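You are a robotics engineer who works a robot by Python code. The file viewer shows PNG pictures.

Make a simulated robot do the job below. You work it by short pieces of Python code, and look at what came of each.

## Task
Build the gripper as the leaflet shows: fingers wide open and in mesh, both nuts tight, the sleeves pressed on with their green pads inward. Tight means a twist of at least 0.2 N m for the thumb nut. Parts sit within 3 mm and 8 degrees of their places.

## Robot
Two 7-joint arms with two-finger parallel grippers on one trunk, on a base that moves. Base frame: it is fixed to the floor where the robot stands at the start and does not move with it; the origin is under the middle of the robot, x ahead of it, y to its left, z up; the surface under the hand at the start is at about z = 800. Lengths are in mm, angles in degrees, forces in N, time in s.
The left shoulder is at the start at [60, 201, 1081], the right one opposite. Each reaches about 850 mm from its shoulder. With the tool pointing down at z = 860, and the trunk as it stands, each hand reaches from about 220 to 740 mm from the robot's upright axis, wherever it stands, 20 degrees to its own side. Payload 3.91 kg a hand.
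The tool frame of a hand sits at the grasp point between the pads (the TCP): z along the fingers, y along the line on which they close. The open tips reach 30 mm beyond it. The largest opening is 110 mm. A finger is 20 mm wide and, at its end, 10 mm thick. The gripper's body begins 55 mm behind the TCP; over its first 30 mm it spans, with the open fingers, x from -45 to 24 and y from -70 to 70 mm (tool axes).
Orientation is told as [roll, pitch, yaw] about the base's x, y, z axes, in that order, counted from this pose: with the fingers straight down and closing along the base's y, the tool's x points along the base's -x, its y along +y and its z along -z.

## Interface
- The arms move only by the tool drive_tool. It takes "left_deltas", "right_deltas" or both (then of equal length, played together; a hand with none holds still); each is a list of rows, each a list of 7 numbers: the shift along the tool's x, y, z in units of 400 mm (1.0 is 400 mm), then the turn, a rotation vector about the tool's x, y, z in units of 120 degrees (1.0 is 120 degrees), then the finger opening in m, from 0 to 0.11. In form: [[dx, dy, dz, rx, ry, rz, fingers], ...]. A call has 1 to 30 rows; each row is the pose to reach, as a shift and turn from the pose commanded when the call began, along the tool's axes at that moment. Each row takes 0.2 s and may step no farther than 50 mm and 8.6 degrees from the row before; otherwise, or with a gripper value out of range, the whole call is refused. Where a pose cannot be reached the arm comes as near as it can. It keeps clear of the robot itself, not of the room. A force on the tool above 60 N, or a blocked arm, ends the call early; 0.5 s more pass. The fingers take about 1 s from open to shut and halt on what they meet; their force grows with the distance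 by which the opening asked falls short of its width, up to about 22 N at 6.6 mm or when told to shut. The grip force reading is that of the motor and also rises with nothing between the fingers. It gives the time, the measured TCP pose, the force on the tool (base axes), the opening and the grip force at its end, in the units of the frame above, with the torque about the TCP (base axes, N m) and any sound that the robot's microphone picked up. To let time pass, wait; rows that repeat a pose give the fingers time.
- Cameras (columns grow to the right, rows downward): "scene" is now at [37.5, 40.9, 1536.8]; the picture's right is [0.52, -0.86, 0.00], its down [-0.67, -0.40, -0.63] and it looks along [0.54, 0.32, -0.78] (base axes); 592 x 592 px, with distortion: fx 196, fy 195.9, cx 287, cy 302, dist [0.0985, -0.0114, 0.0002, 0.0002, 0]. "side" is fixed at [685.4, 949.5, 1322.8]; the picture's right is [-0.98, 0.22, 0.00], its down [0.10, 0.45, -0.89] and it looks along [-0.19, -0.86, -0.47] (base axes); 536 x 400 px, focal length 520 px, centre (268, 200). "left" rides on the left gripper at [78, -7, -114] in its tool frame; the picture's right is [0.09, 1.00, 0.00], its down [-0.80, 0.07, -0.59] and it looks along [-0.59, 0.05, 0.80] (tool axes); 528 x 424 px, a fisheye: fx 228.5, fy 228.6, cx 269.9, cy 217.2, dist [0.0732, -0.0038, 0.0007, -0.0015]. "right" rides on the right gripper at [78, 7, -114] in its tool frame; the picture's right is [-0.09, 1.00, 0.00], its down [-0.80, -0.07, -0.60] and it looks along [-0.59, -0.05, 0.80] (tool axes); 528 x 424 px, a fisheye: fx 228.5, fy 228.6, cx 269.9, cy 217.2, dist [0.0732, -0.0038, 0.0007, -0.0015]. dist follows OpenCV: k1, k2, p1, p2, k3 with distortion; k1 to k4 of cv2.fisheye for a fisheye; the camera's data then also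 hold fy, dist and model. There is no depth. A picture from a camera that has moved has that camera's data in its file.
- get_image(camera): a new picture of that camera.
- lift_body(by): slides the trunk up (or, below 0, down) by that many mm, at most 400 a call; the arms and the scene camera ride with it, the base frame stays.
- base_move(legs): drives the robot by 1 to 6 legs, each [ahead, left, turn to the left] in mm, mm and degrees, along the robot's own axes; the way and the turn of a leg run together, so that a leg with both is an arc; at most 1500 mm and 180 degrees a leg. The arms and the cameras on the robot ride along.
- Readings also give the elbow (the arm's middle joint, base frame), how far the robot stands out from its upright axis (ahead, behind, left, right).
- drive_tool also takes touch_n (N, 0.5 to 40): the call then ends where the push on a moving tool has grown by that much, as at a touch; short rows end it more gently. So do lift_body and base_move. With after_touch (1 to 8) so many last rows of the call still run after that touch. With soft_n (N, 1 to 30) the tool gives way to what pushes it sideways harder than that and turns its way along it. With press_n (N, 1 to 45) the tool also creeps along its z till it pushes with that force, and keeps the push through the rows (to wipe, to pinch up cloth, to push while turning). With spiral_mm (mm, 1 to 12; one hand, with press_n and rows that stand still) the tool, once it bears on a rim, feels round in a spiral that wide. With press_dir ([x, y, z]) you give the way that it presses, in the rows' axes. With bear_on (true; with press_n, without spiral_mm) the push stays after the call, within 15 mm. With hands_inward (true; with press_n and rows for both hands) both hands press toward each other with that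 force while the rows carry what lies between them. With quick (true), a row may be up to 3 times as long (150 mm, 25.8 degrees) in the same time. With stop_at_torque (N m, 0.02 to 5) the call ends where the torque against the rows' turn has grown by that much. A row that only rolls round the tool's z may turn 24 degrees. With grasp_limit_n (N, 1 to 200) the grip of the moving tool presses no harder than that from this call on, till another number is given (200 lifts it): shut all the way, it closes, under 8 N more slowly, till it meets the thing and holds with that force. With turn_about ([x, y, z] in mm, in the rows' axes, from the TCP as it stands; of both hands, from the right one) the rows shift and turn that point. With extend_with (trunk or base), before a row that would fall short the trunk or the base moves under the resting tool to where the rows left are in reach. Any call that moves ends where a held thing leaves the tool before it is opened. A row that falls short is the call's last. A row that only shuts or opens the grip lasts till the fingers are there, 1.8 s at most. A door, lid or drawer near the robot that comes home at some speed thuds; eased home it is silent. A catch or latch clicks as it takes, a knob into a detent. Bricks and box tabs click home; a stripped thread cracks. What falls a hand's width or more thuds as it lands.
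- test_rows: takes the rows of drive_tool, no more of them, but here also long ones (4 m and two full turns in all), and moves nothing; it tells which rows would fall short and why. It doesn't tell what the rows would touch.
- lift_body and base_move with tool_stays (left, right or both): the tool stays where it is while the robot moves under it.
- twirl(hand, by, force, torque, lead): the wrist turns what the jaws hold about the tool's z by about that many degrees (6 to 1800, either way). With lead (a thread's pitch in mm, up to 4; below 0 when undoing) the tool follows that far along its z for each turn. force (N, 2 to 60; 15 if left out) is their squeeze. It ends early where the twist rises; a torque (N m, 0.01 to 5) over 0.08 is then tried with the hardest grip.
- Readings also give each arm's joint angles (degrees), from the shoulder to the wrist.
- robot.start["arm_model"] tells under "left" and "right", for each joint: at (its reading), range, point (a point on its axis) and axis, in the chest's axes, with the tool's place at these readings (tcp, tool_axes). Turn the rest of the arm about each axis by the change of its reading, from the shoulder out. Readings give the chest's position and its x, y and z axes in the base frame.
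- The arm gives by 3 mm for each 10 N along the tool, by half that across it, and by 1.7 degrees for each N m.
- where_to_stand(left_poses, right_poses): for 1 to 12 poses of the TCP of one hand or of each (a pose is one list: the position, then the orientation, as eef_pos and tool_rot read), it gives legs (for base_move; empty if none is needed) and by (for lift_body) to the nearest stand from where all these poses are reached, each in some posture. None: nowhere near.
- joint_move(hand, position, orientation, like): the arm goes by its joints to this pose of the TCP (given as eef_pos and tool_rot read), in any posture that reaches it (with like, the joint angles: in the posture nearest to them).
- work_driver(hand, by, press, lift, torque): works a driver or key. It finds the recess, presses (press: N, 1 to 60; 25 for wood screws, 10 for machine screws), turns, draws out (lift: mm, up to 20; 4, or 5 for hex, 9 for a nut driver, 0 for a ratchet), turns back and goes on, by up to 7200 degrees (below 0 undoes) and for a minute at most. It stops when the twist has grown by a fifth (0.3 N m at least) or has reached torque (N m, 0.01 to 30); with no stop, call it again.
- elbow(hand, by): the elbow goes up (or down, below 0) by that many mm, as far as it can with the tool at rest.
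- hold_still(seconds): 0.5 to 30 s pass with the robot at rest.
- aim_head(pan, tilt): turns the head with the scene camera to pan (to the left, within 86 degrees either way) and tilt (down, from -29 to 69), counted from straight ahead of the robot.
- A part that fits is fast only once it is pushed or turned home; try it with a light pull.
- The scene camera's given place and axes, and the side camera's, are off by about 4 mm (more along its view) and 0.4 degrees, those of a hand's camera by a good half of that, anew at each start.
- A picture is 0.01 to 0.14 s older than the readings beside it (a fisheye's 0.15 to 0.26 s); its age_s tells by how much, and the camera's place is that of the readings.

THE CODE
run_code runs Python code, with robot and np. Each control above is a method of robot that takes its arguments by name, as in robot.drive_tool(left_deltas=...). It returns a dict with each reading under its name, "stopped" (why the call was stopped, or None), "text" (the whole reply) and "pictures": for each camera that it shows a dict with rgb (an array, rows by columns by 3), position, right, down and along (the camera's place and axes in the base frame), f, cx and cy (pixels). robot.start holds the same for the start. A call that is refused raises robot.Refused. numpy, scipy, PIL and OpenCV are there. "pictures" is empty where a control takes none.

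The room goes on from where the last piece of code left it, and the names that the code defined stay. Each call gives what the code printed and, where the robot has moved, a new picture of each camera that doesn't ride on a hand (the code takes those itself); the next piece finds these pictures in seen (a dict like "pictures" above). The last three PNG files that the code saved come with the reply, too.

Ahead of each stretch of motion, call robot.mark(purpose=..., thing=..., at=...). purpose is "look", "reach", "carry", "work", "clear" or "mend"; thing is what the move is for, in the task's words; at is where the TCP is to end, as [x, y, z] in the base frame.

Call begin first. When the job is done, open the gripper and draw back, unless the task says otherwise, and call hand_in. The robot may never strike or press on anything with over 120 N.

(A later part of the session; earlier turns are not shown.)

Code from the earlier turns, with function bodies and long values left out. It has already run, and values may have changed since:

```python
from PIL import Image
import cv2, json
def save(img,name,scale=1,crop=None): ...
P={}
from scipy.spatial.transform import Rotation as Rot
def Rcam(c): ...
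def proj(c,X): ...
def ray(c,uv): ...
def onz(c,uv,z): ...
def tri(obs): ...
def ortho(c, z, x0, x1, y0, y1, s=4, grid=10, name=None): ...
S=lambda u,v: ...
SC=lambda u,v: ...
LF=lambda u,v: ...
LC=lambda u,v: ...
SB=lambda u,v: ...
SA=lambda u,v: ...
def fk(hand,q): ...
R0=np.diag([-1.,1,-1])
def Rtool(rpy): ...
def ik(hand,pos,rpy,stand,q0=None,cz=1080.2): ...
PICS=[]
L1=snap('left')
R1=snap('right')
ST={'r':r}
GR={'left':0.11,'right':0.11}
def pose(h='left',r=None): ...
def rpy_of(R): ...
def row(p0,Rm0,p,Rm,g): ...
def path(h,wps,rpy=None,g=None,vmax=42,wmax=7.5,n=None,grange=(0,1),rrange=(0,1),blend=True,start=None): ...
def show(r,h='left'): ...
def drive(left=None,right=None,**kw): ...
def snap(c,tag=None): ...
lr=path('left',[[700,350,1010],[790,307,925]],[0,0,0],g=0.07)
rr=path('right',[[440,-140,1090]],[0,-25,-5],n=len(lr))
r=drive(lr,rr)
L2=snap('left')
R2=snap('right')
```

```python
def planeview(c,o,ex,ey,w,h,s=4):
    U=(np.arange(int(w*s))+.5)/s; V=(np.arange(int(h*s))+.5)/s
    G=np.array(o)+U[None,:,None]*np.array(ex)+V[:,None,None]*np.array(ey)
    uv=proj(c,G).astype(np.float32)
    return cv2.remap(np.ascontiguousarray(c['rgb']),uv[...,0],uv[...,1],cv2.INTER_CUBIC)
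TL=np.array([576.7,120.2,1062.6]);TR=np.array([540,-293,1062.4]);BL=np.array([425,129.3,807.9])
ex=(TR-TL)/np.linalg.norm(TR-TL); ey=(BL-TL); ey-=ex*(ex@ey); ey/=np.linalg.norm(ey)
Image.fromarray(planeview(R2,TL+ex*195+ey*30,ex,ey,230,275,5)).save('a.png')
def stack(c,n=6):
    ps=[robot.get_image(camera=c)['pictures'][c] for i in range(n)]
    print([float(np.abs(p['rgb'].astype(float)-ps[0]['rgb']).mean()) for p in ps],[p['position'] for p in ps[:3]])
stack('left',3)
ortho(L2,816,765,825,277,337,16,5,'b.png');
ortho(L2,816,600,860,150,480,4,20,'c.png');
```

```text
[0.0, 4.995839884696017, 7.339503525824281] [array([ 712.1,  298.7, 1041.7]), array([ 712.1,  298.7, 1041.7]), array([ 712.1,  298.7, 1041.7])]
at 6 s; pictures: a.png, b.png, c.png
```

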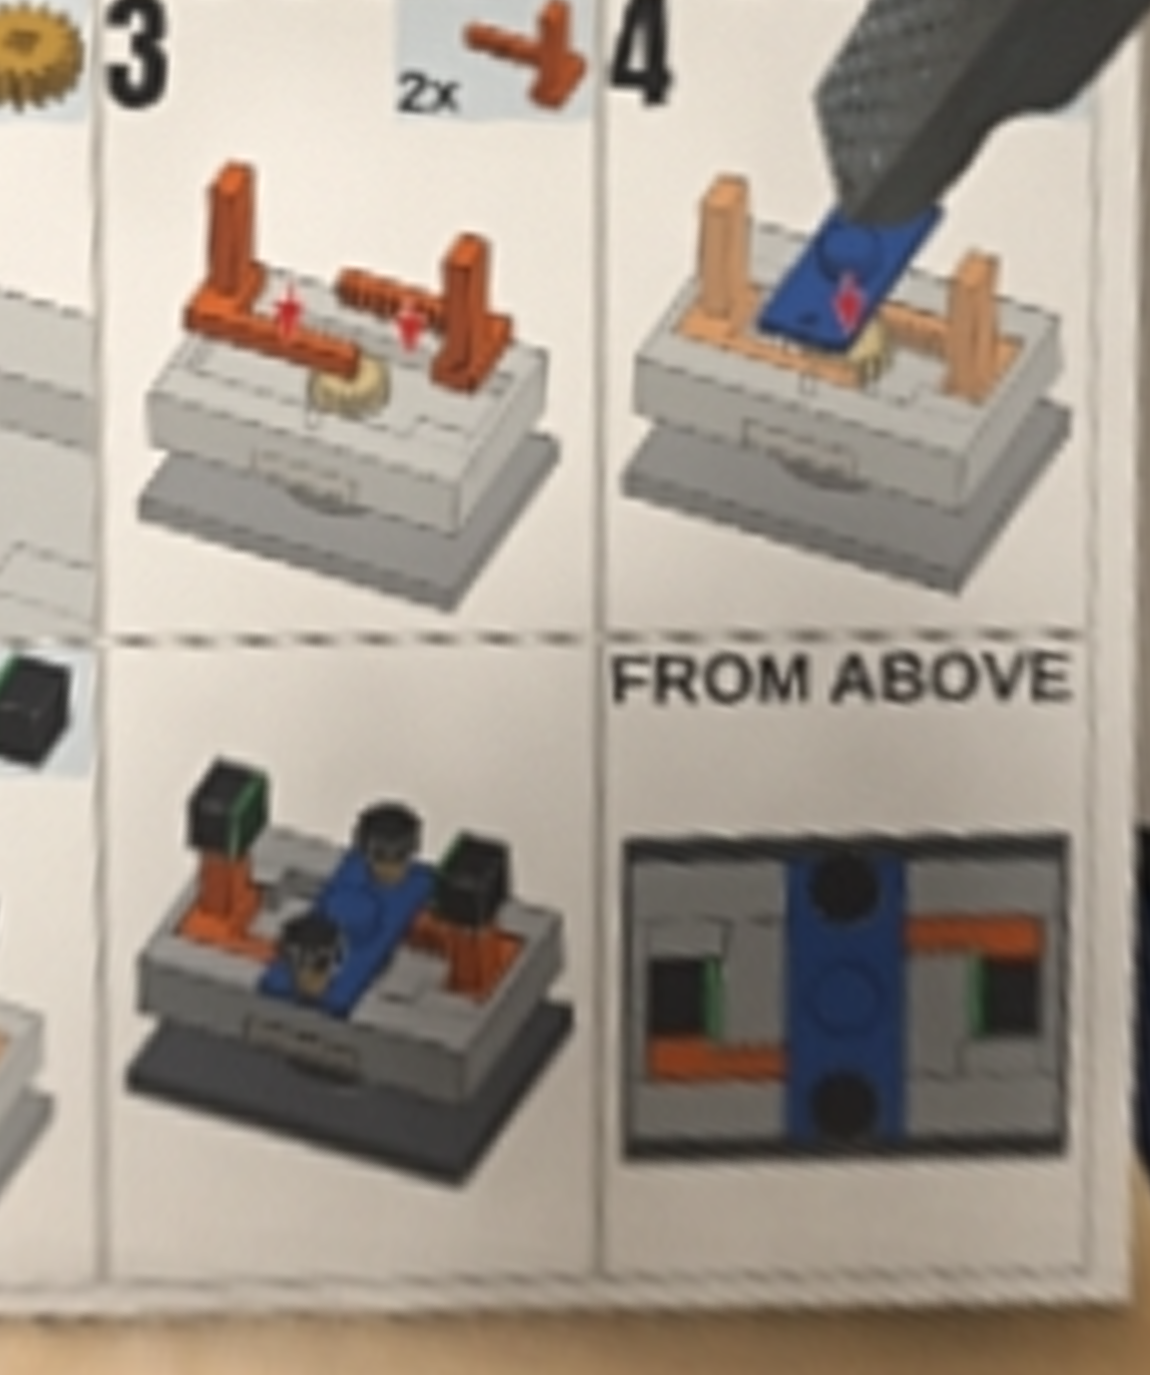

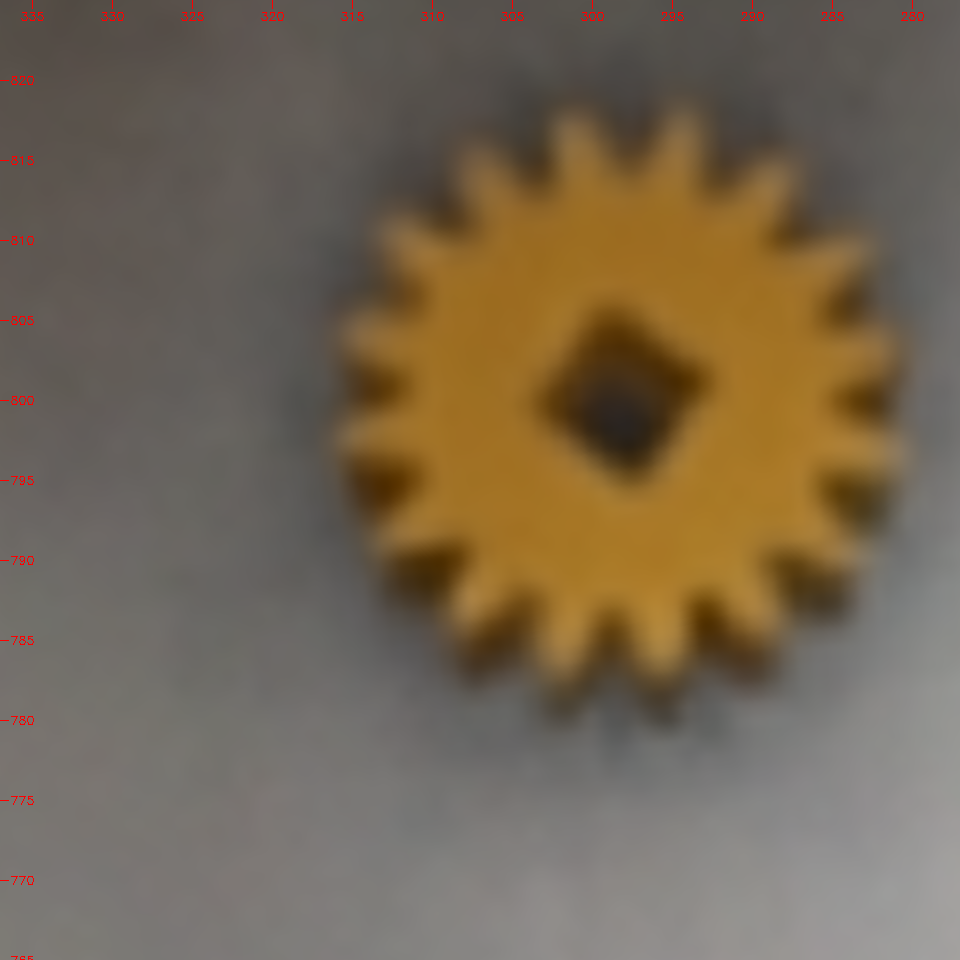

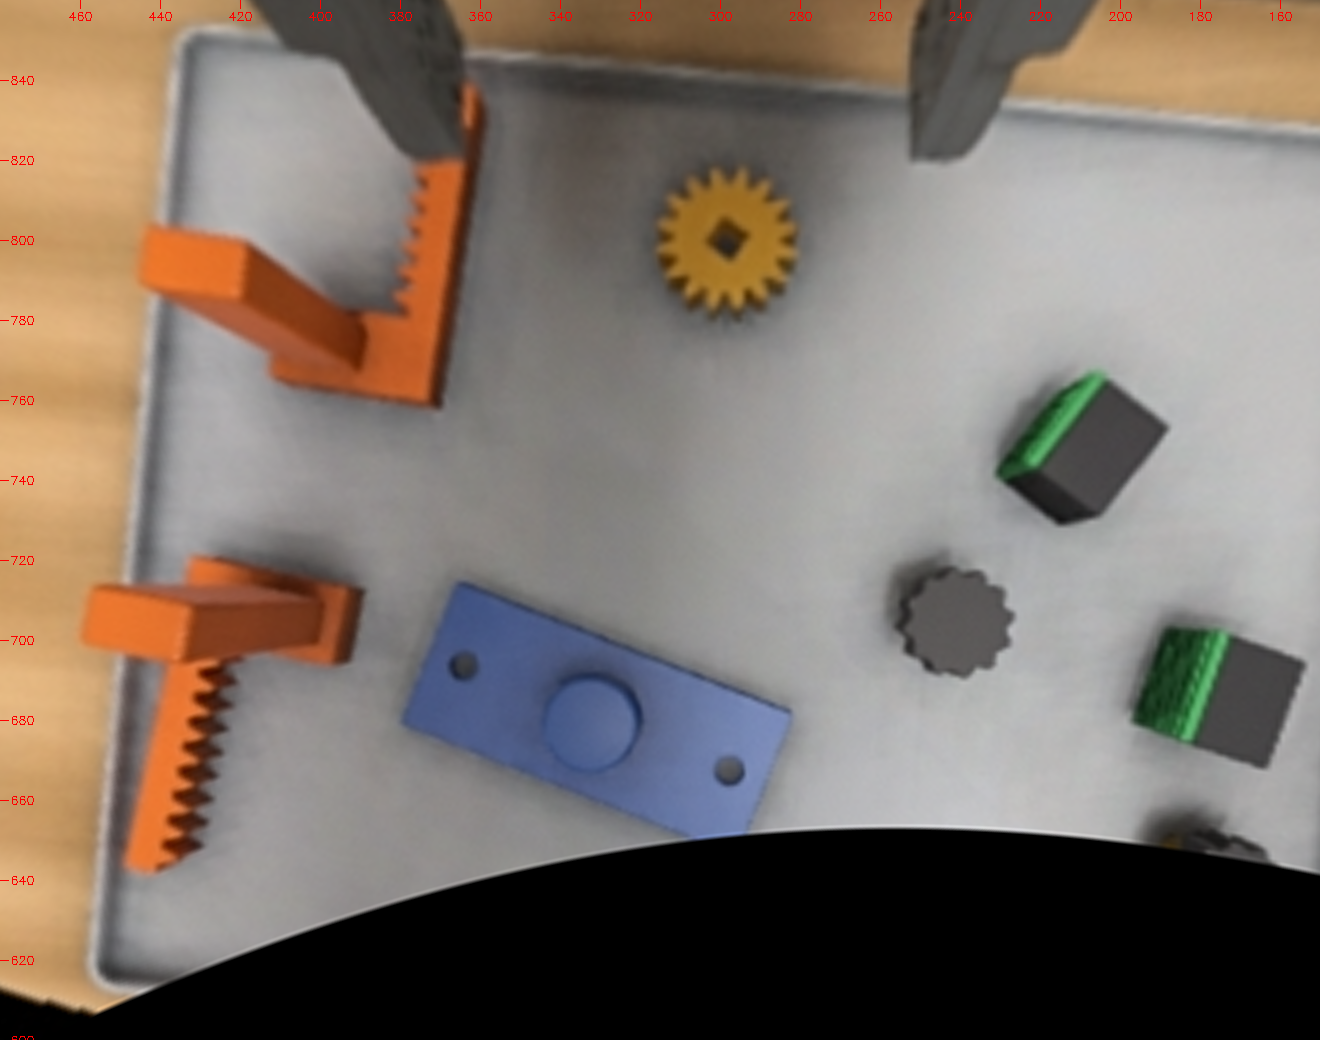

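```python
def snapn(c,n=6,tag=None):
    p=snap(c,tag); acc=p['rgb'].astype(float)
    for i in range(n-1): acc+=robot.get_image(camera=c)['pictures'][c]['rgb']
    p['rgb']=np.clip(acc/n+.5,0,255).astype(np.uint8); return p
L2=snapn('left',8)
CN=dict(L2); CN.update(position=np.array([77.8,-6.5,-114.]),along=np.array([-0.5915,0.0515,0.8045]),right=np.array([0.0885,0.996,0.0015]))
CN['down']=np.cross(CN['along'],CN['right'])
def zoom(c,crop,s=8,lines=(),pts=(),name=None,rot=False,gamma=1,ticks=True):
    a=c['rgb'][crop[1]:crop[3],crop[0]:crop[2]]
    if gamma!=1: a=(255*(a/255.)**gamma).astype(np.uint8)
    im=cv2.resize(np.ascontiguousarray(a),None,fx=s,fy=s,interpolation=cv2.INTER_CUBIC)
    T=lambda uv:((np.asarray(uv)-np.array(crop[:2])+.5)*s-.5)
    for ln in lines:
        ln=np.asarray(ln,float); d=np.concatenate([np.linspace(ln[i],ln[i+1],8) for i in range(len(ln)-1)])
        q=T(proj(c,d)); cv2.polylines(im,[np.round(q*16).astype(np.int32)],False,(255,0,255),1,cv2.LINE_AA,4)
    for p in pts:
        q=T(proj(c,p)); cv2.drawMarker(im,tuple(int(round(v)) for v in q),(0,255,255),cv2.MARKER_CROSS,9,1)
    if ticks:
        for u in range((crop[0]+9)//10*10,crop[2],10):
            x=int(T((u,0))[0]); cv2.line(im,(x,0),(x,6),(255,0,0),1); cv2.putText(im,str(u),(x-12,18),0,0.4,(255,0,0),1)
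        for v in range((crop[1]+9)//10*10,crop[3],10):
            y=int(T((0,v))[1]); cv2.line(im,(0,y),(6,y),(255,0,0),1); cv2.putText(im,str(v),(8,y+4),0,0.4,(255,0,0),1)
    if rot: im=np.ascontiguousarray(np.rot90(im,2))
    if name: Image.fromarray(im).save(name)
    return im
def fingerlines(w):
    out=[]
    for sg in(-1,1):
        a=sg*w/2;b=sg*(w/2+10)
        out+= [[(10,a,-30),(10,a,30),(-10,a,30),(-10,a,-30)],[(10,a,30),(10,b,30),(10,b,0)]]
    return out
zoom(CN,(150,150,390,260),6,fingerlines(69.7),name='a.png',gamma=0.6)
C0=dict(CN); C0['rgb']=L1['rgb']
zoom(C0,(130,150,410,260),5,fingerlines(110),name='b.png',gamma=0.6);
```

```text
at 6 s; pictures: a.png, b.png
```

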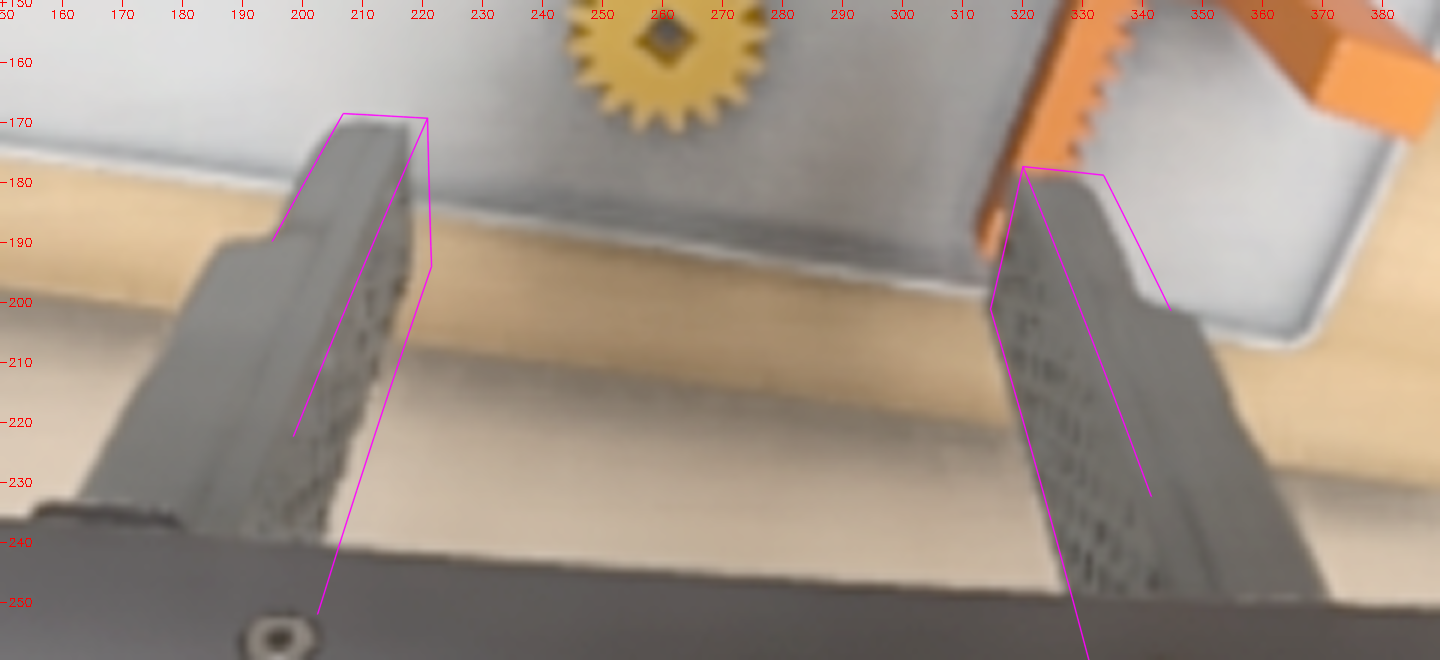

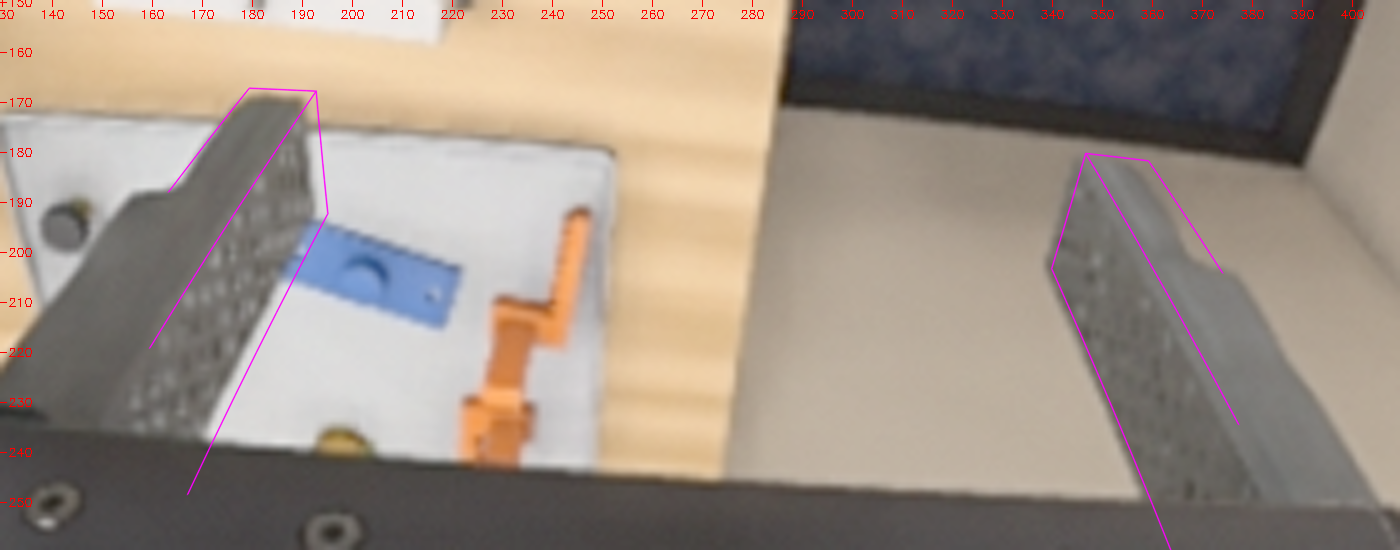

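```python
S1=snapn('side',8)
a=ortho(R1,868,448,488,314,354,12,5); b=ortho(L1,868,448,488,314,354,12,5); c_=ortho(S1,868,448,488,314,354,12,5)
Image.fromarray(np.hstack([a,b,c_])).save('a.png')
zoom(S1,(275,232,370,342),11,name='b.png')
ortho(L2,816,778,823,276,321,20,5,'c.png');
```

```text
at 6 s; pictures: a.png, b.png, c.png
```

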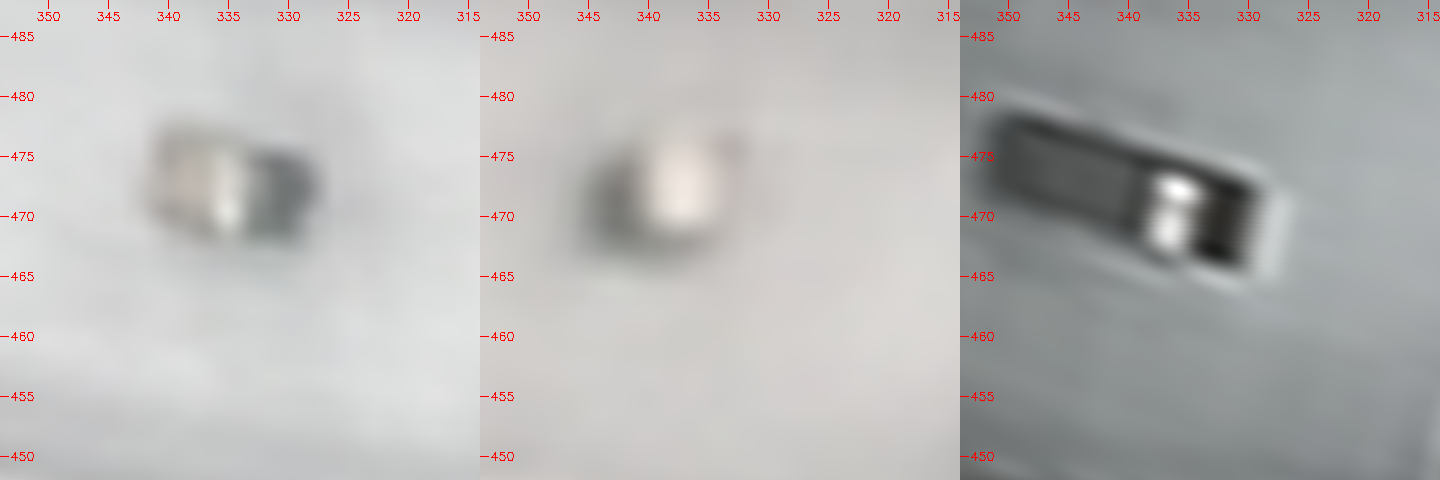

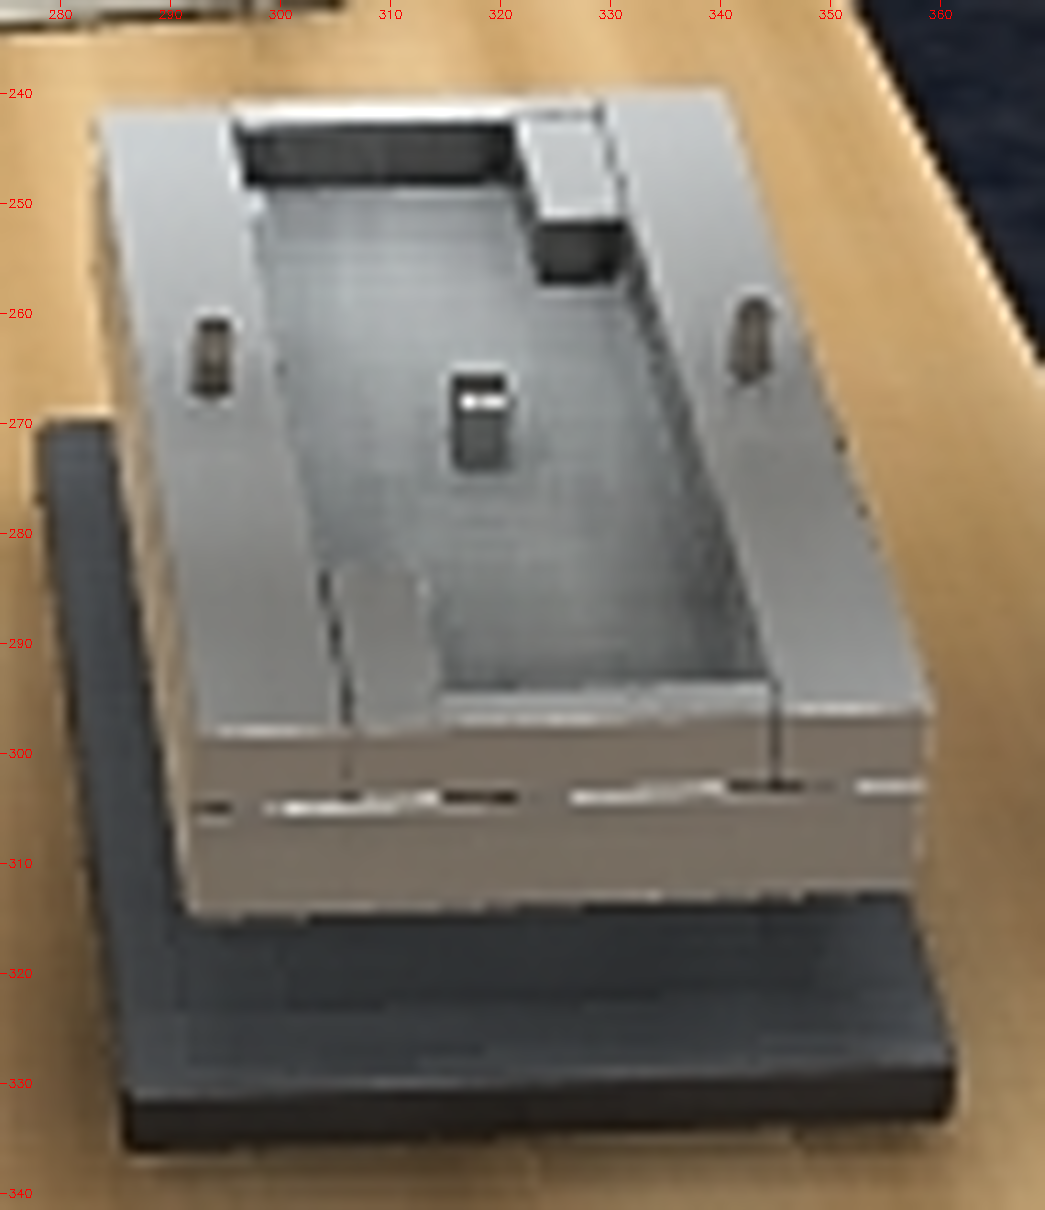

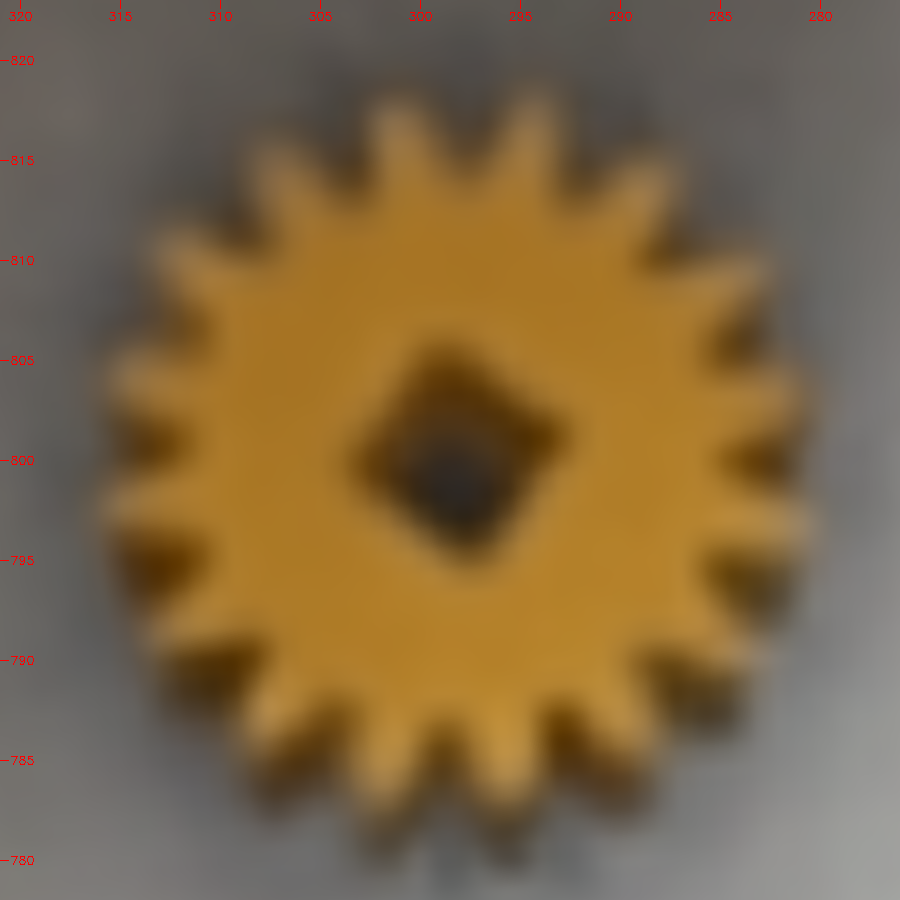

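```python
RT=lambda u,v,s=2.5:(527-((u+.5)/s-.5),423-((v+.5)/s-.5))
for uv in [(332,482),(620,527),(1100,583)]: print('bench back',np.round(onz(L2,RT(*uv),800)))
for uv in [(575,346),(783,366)]: print('skirting',np.round(onz(L1,LF(*uv),100)),np.round(onz(L1,LF(*uv),60)))
for uv in [(575,322),(765,345)]: print('floor',np.round(onz(L1,LF(*uv),0)))
zoom(S1,(20,80,180,330),4,name='a.png');
zoom(R2,(440,190,528,262),10,name='b.png',rot=True,gamma=0.6,ticks=False);
```

```text
bench back [899. 505. 800.]
bench back [881. 327. 800.]
bench back [864.  51. 800.]
skirting [920. 604. 100.] [939. 607.  60.]
skirting [ 960. 1261.  100.] [ 980. 1286.   60.]
floor [887. 609.   0.]
floor [ 937. 1235.    0.]
at 6 s; pictures: a.png, b.png
```

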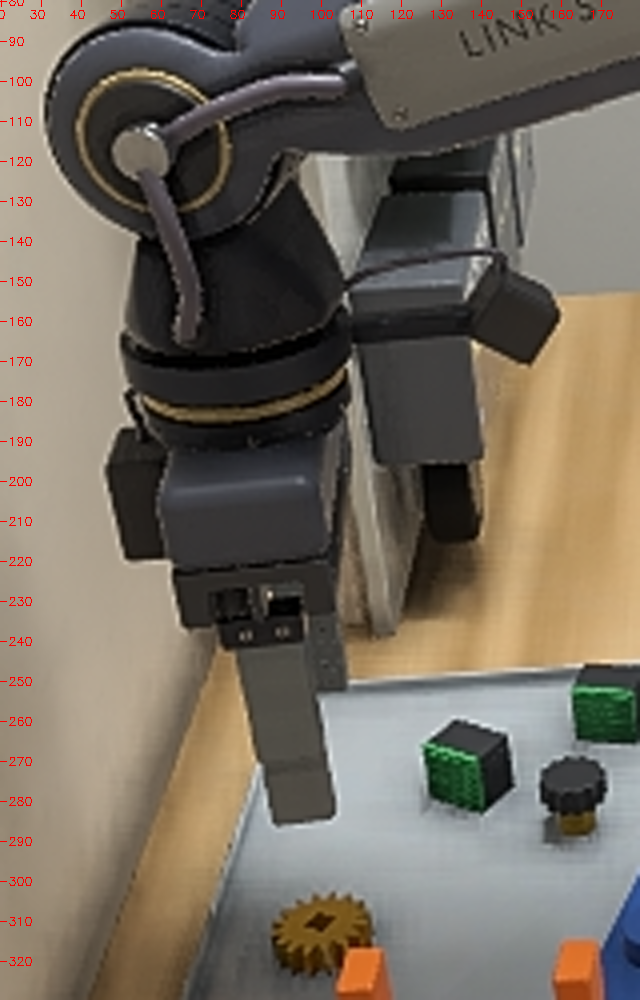

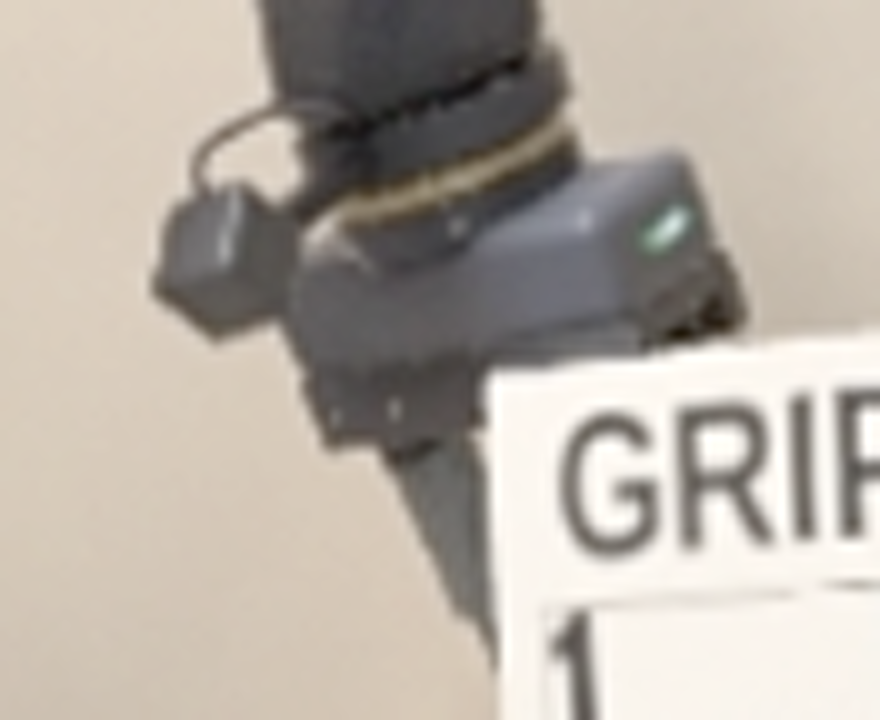

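```python
MP=np.array([78.,-6.3,-114.]); MR=Rcam(CN)   # reported mount (tool frame)
def campose(p):
    Rt=Rcam(p).T@MR   # tool axes in base
    return np.array(p['position'])-Rt@MP, Rt
def cur():
    p=robot.get_image(camera='left')['pictures']['left']; return campose(p)
LOG=[]
def go(wps,rpy=None,g=None,pk={},**kw):
    st=cur()
    rows=path('left',wps,rpy,g,start=st,**pk)
    r=drive(rows,**kw); e=cur()
    print('   cam-tcp',np.round(e[0],2),np.round(rpy_of(e[1]),2),'target',np.round(wps[-1],2),rpy,'rows',len(rows))
    LOG.append((wps[-1],rpy,e,pose()))
    return r
print(cur()[0],rpy_of(cur()[1]))
robot.mark(purpose='reach',thing='pinion',at=[800.5,299.3,836])
r=go([[800.5,299.3,862]],[0,0,-24],g=0.052,pk=dict(vmax=20,wmax=6))
L3=snapn('left'); print(np.round(L3['Rt'].T@(L3['position']-L3['tcp']),2))
save(np.rot90(L3['rgb'],2),'a.png',2.5)
ortho(L3,816,778,823,276,321,20,5,'b.png');
```

```text
[790.15763922 305.86897001 927.79082202] [ 0.39634081 -0.03268532  0.05911325]
t 7.7 stopped None pos [798.8, 298.7, 860.9] rot [0.0, 0.0, -23.8] F [0.7, 0.0, 0.2] T [-0.01, -0.03, -0.02] w 57.7 gf 0.2 q [4.9, 70.3, 6.3, 41.9, -27.8, 69.1, -12.0]
   | left joints allow a turn about the tool's z of: [170.0, -200.0]
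   cam-tcp [799.27 298.73 860.85] [ -0.12  -0.12 -23.91] target [800.5 299.3 862. ] [0, 0, -24] rows 5
[  77.82   -5.69 -113.8 ]
at 8 s; pictures: scene, side, a.png, b.png
```

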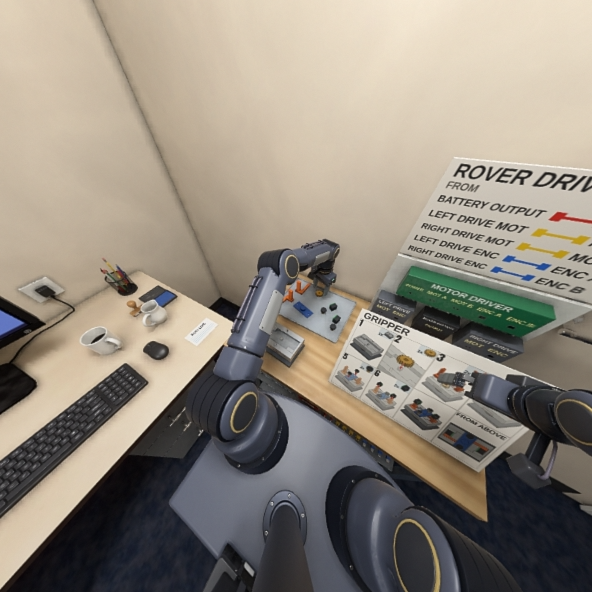

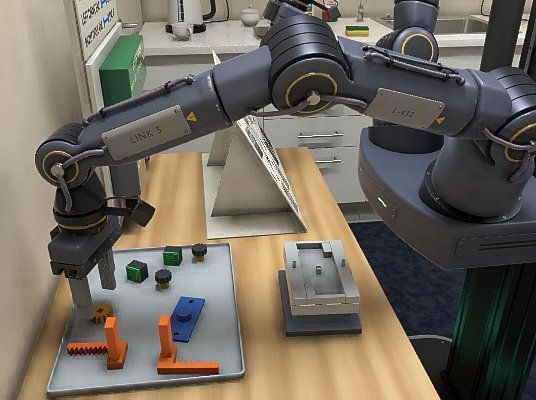

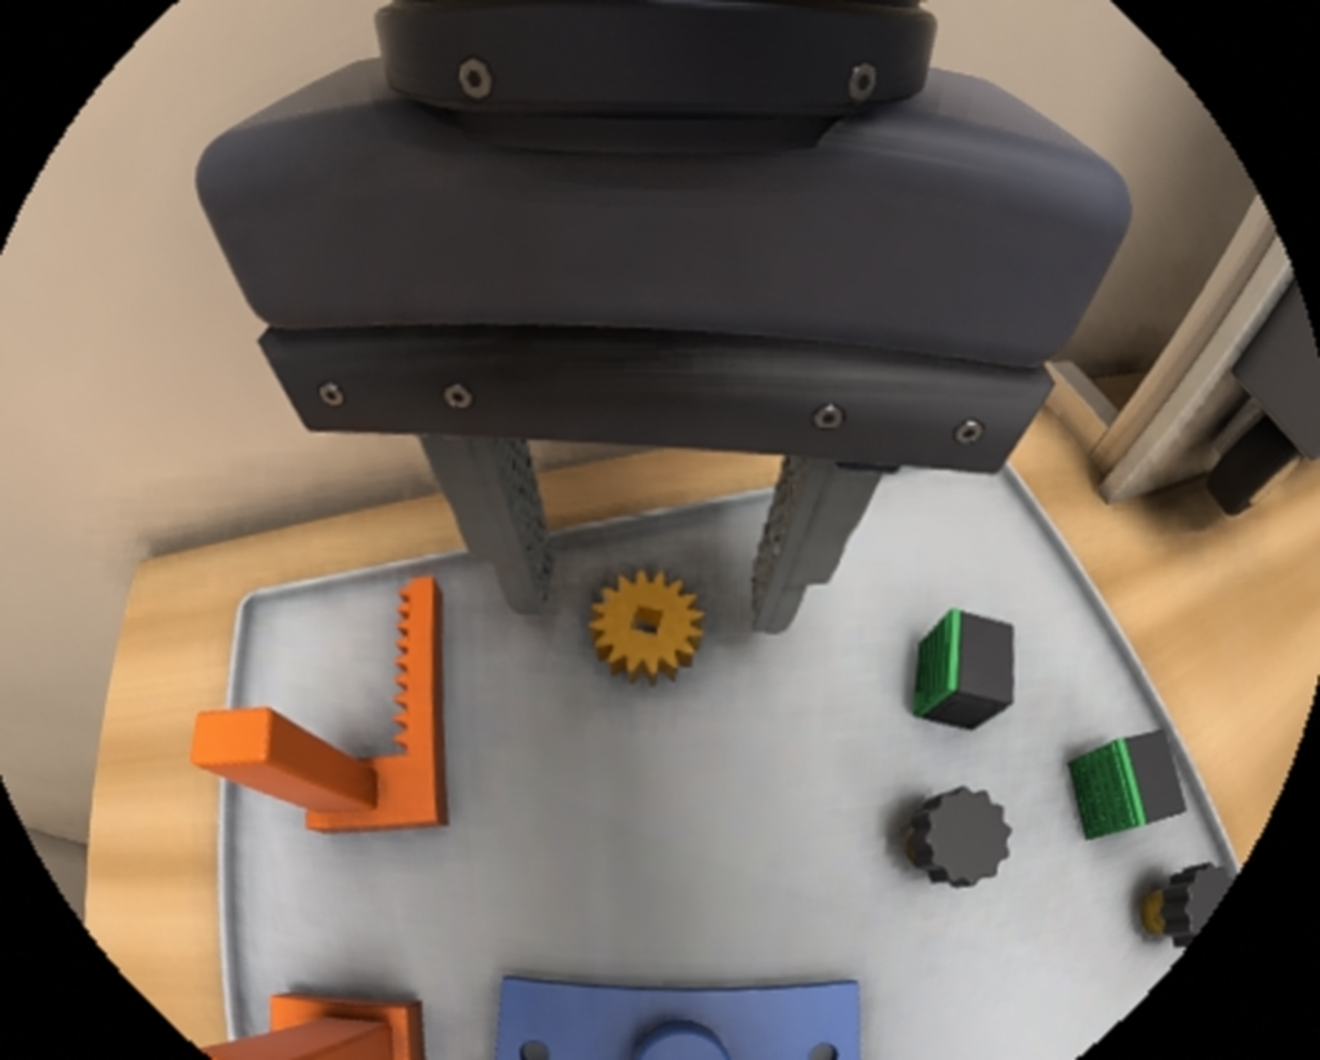

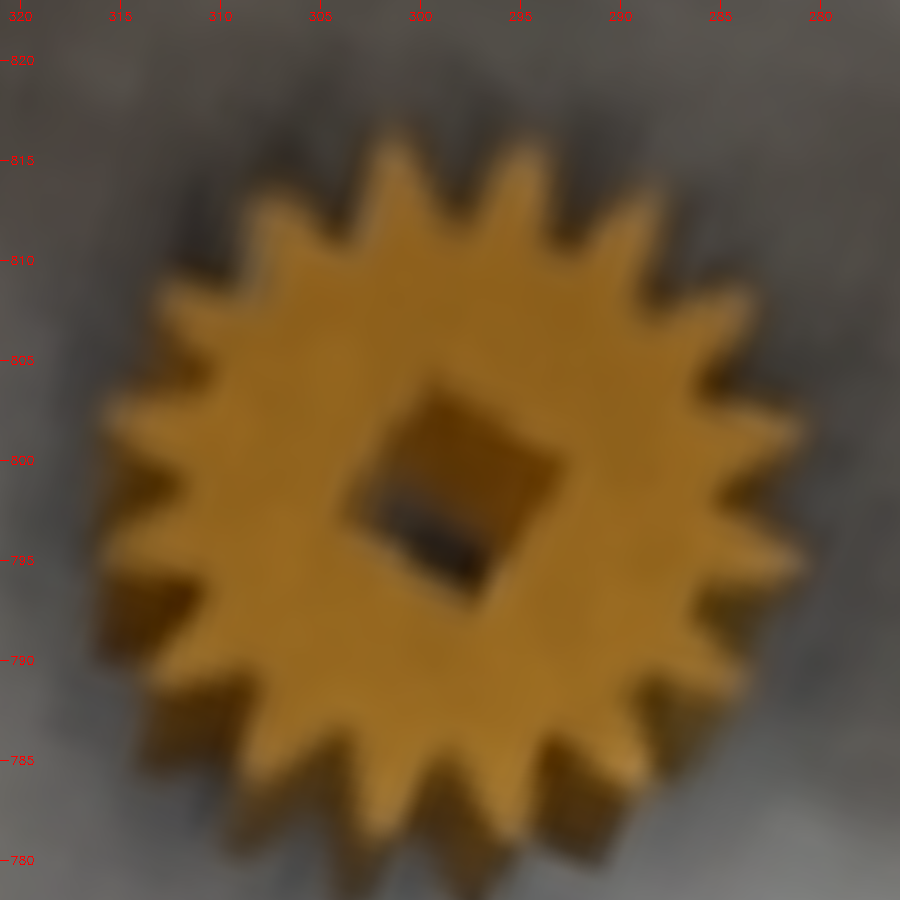

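```python
zoom(S1,(55,290,230,385),8,name='a.png')
zoom(L2,(240,0,440,200),6,name='b.png')
zoom(L3,(290,0,460,200),6,name='c.png');
```

```text
at 8 s; pictures: a.png, b.png, c.png
```

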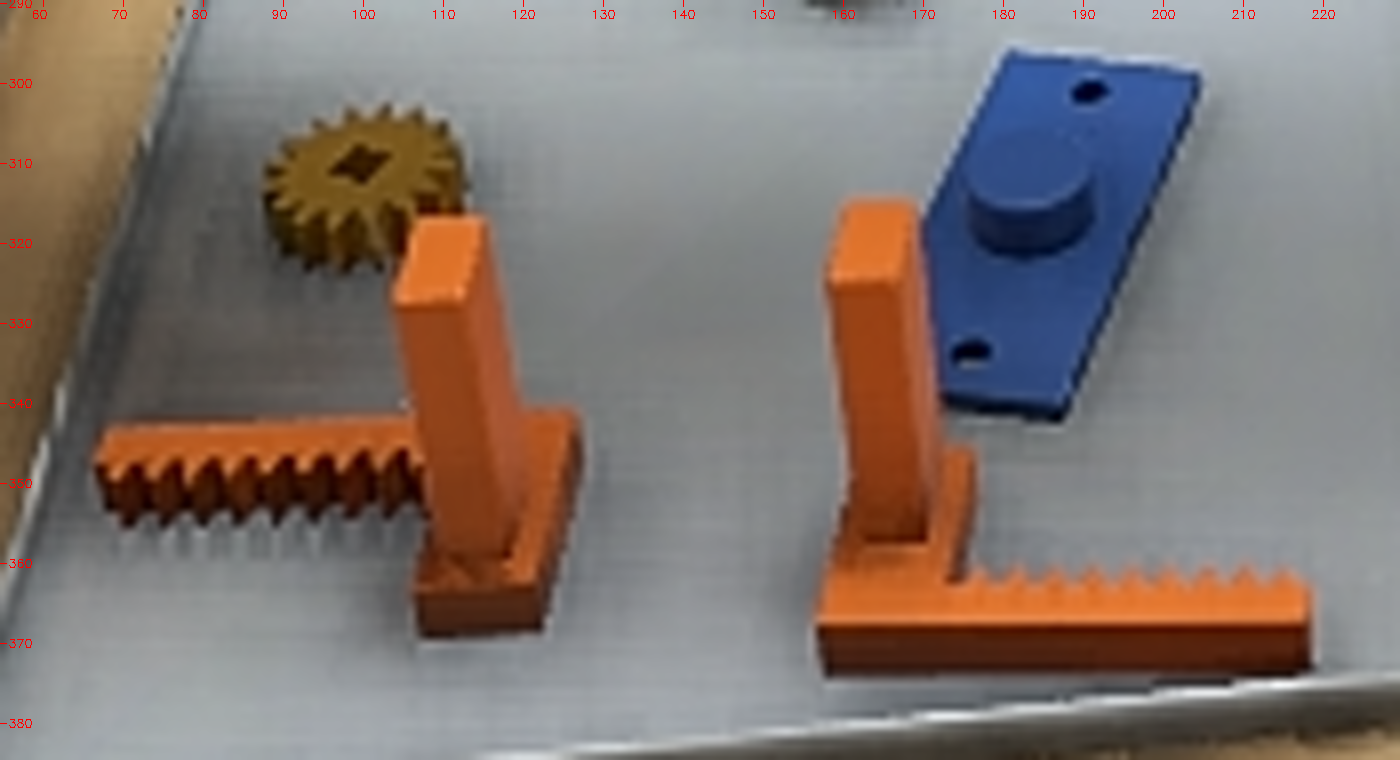

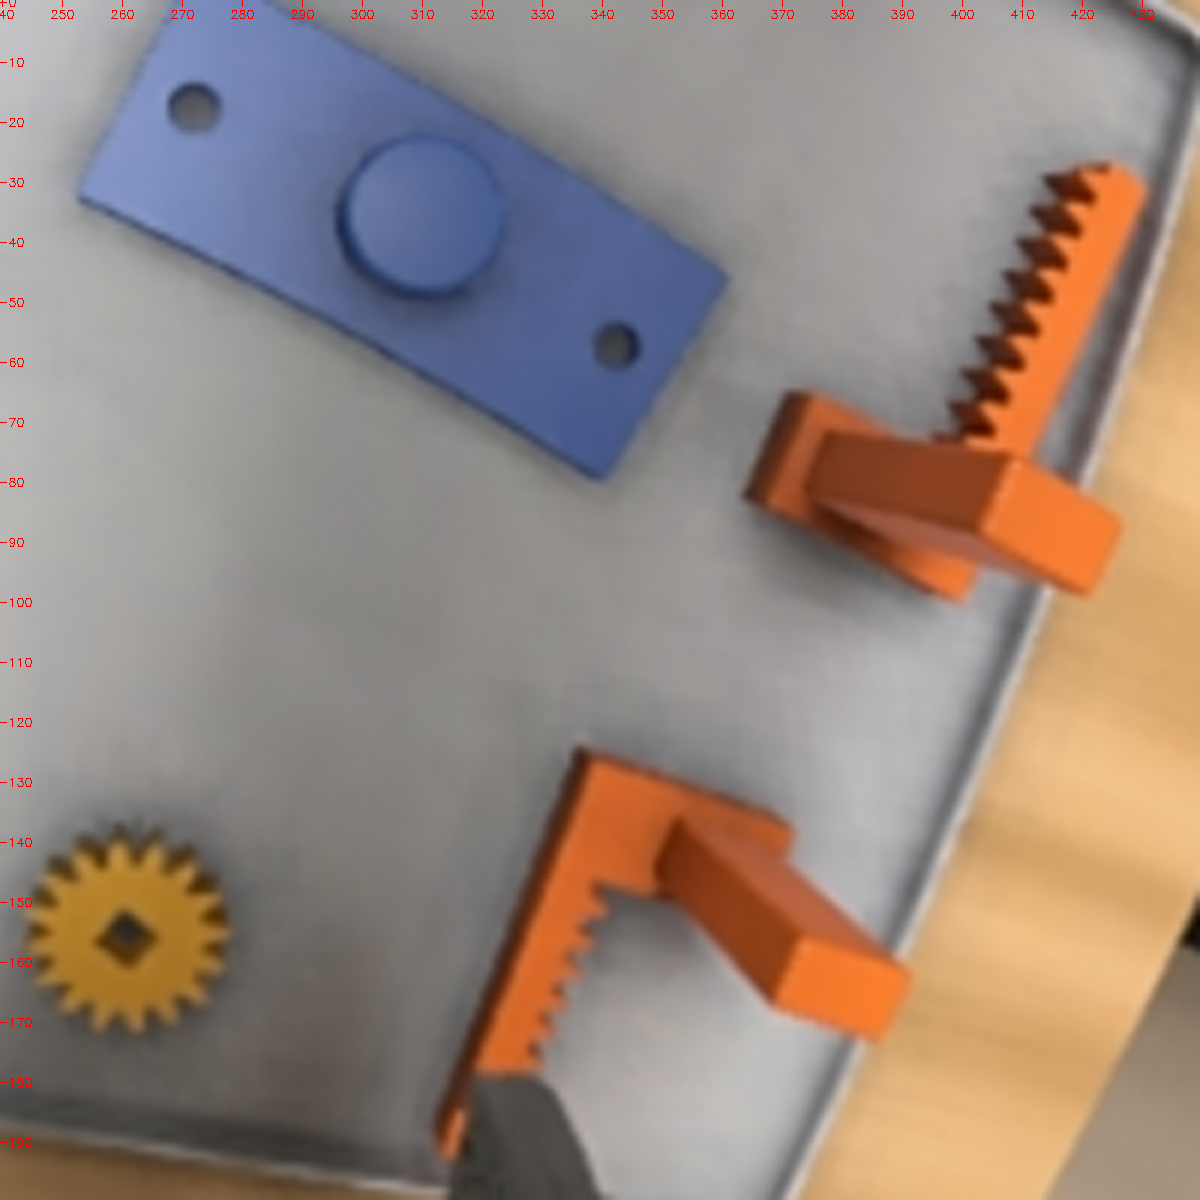

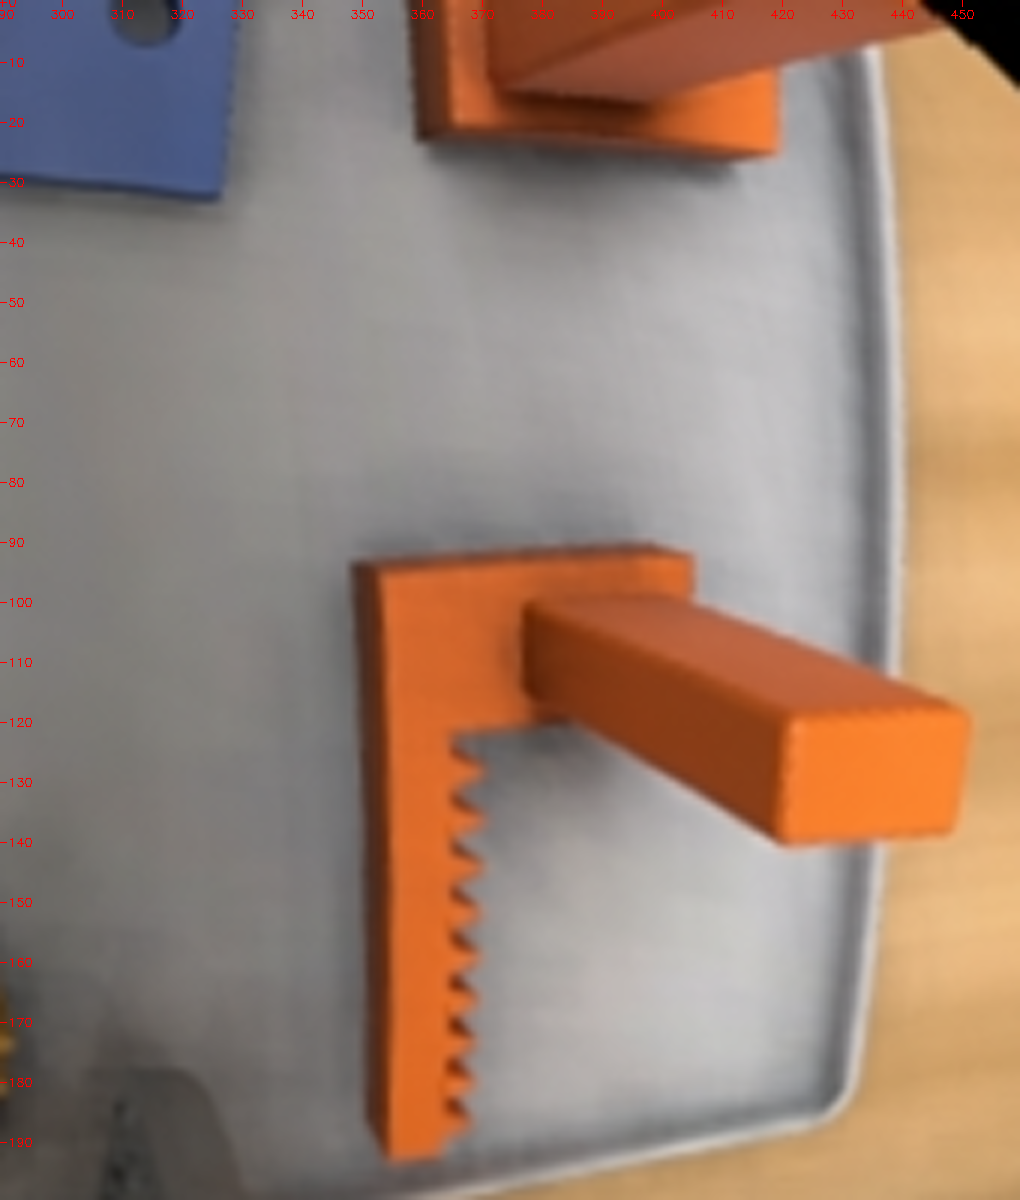

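```python
zoom(S1,(115,235,220,300),12,name='a.png')
zoom(L2,(105,0,240,130),8,name='b.png')
zoom(L3,(25,35,185,190),7,name='c.png');
```

```text
at 8 s; pictures: a.png, b.png, c.png
```

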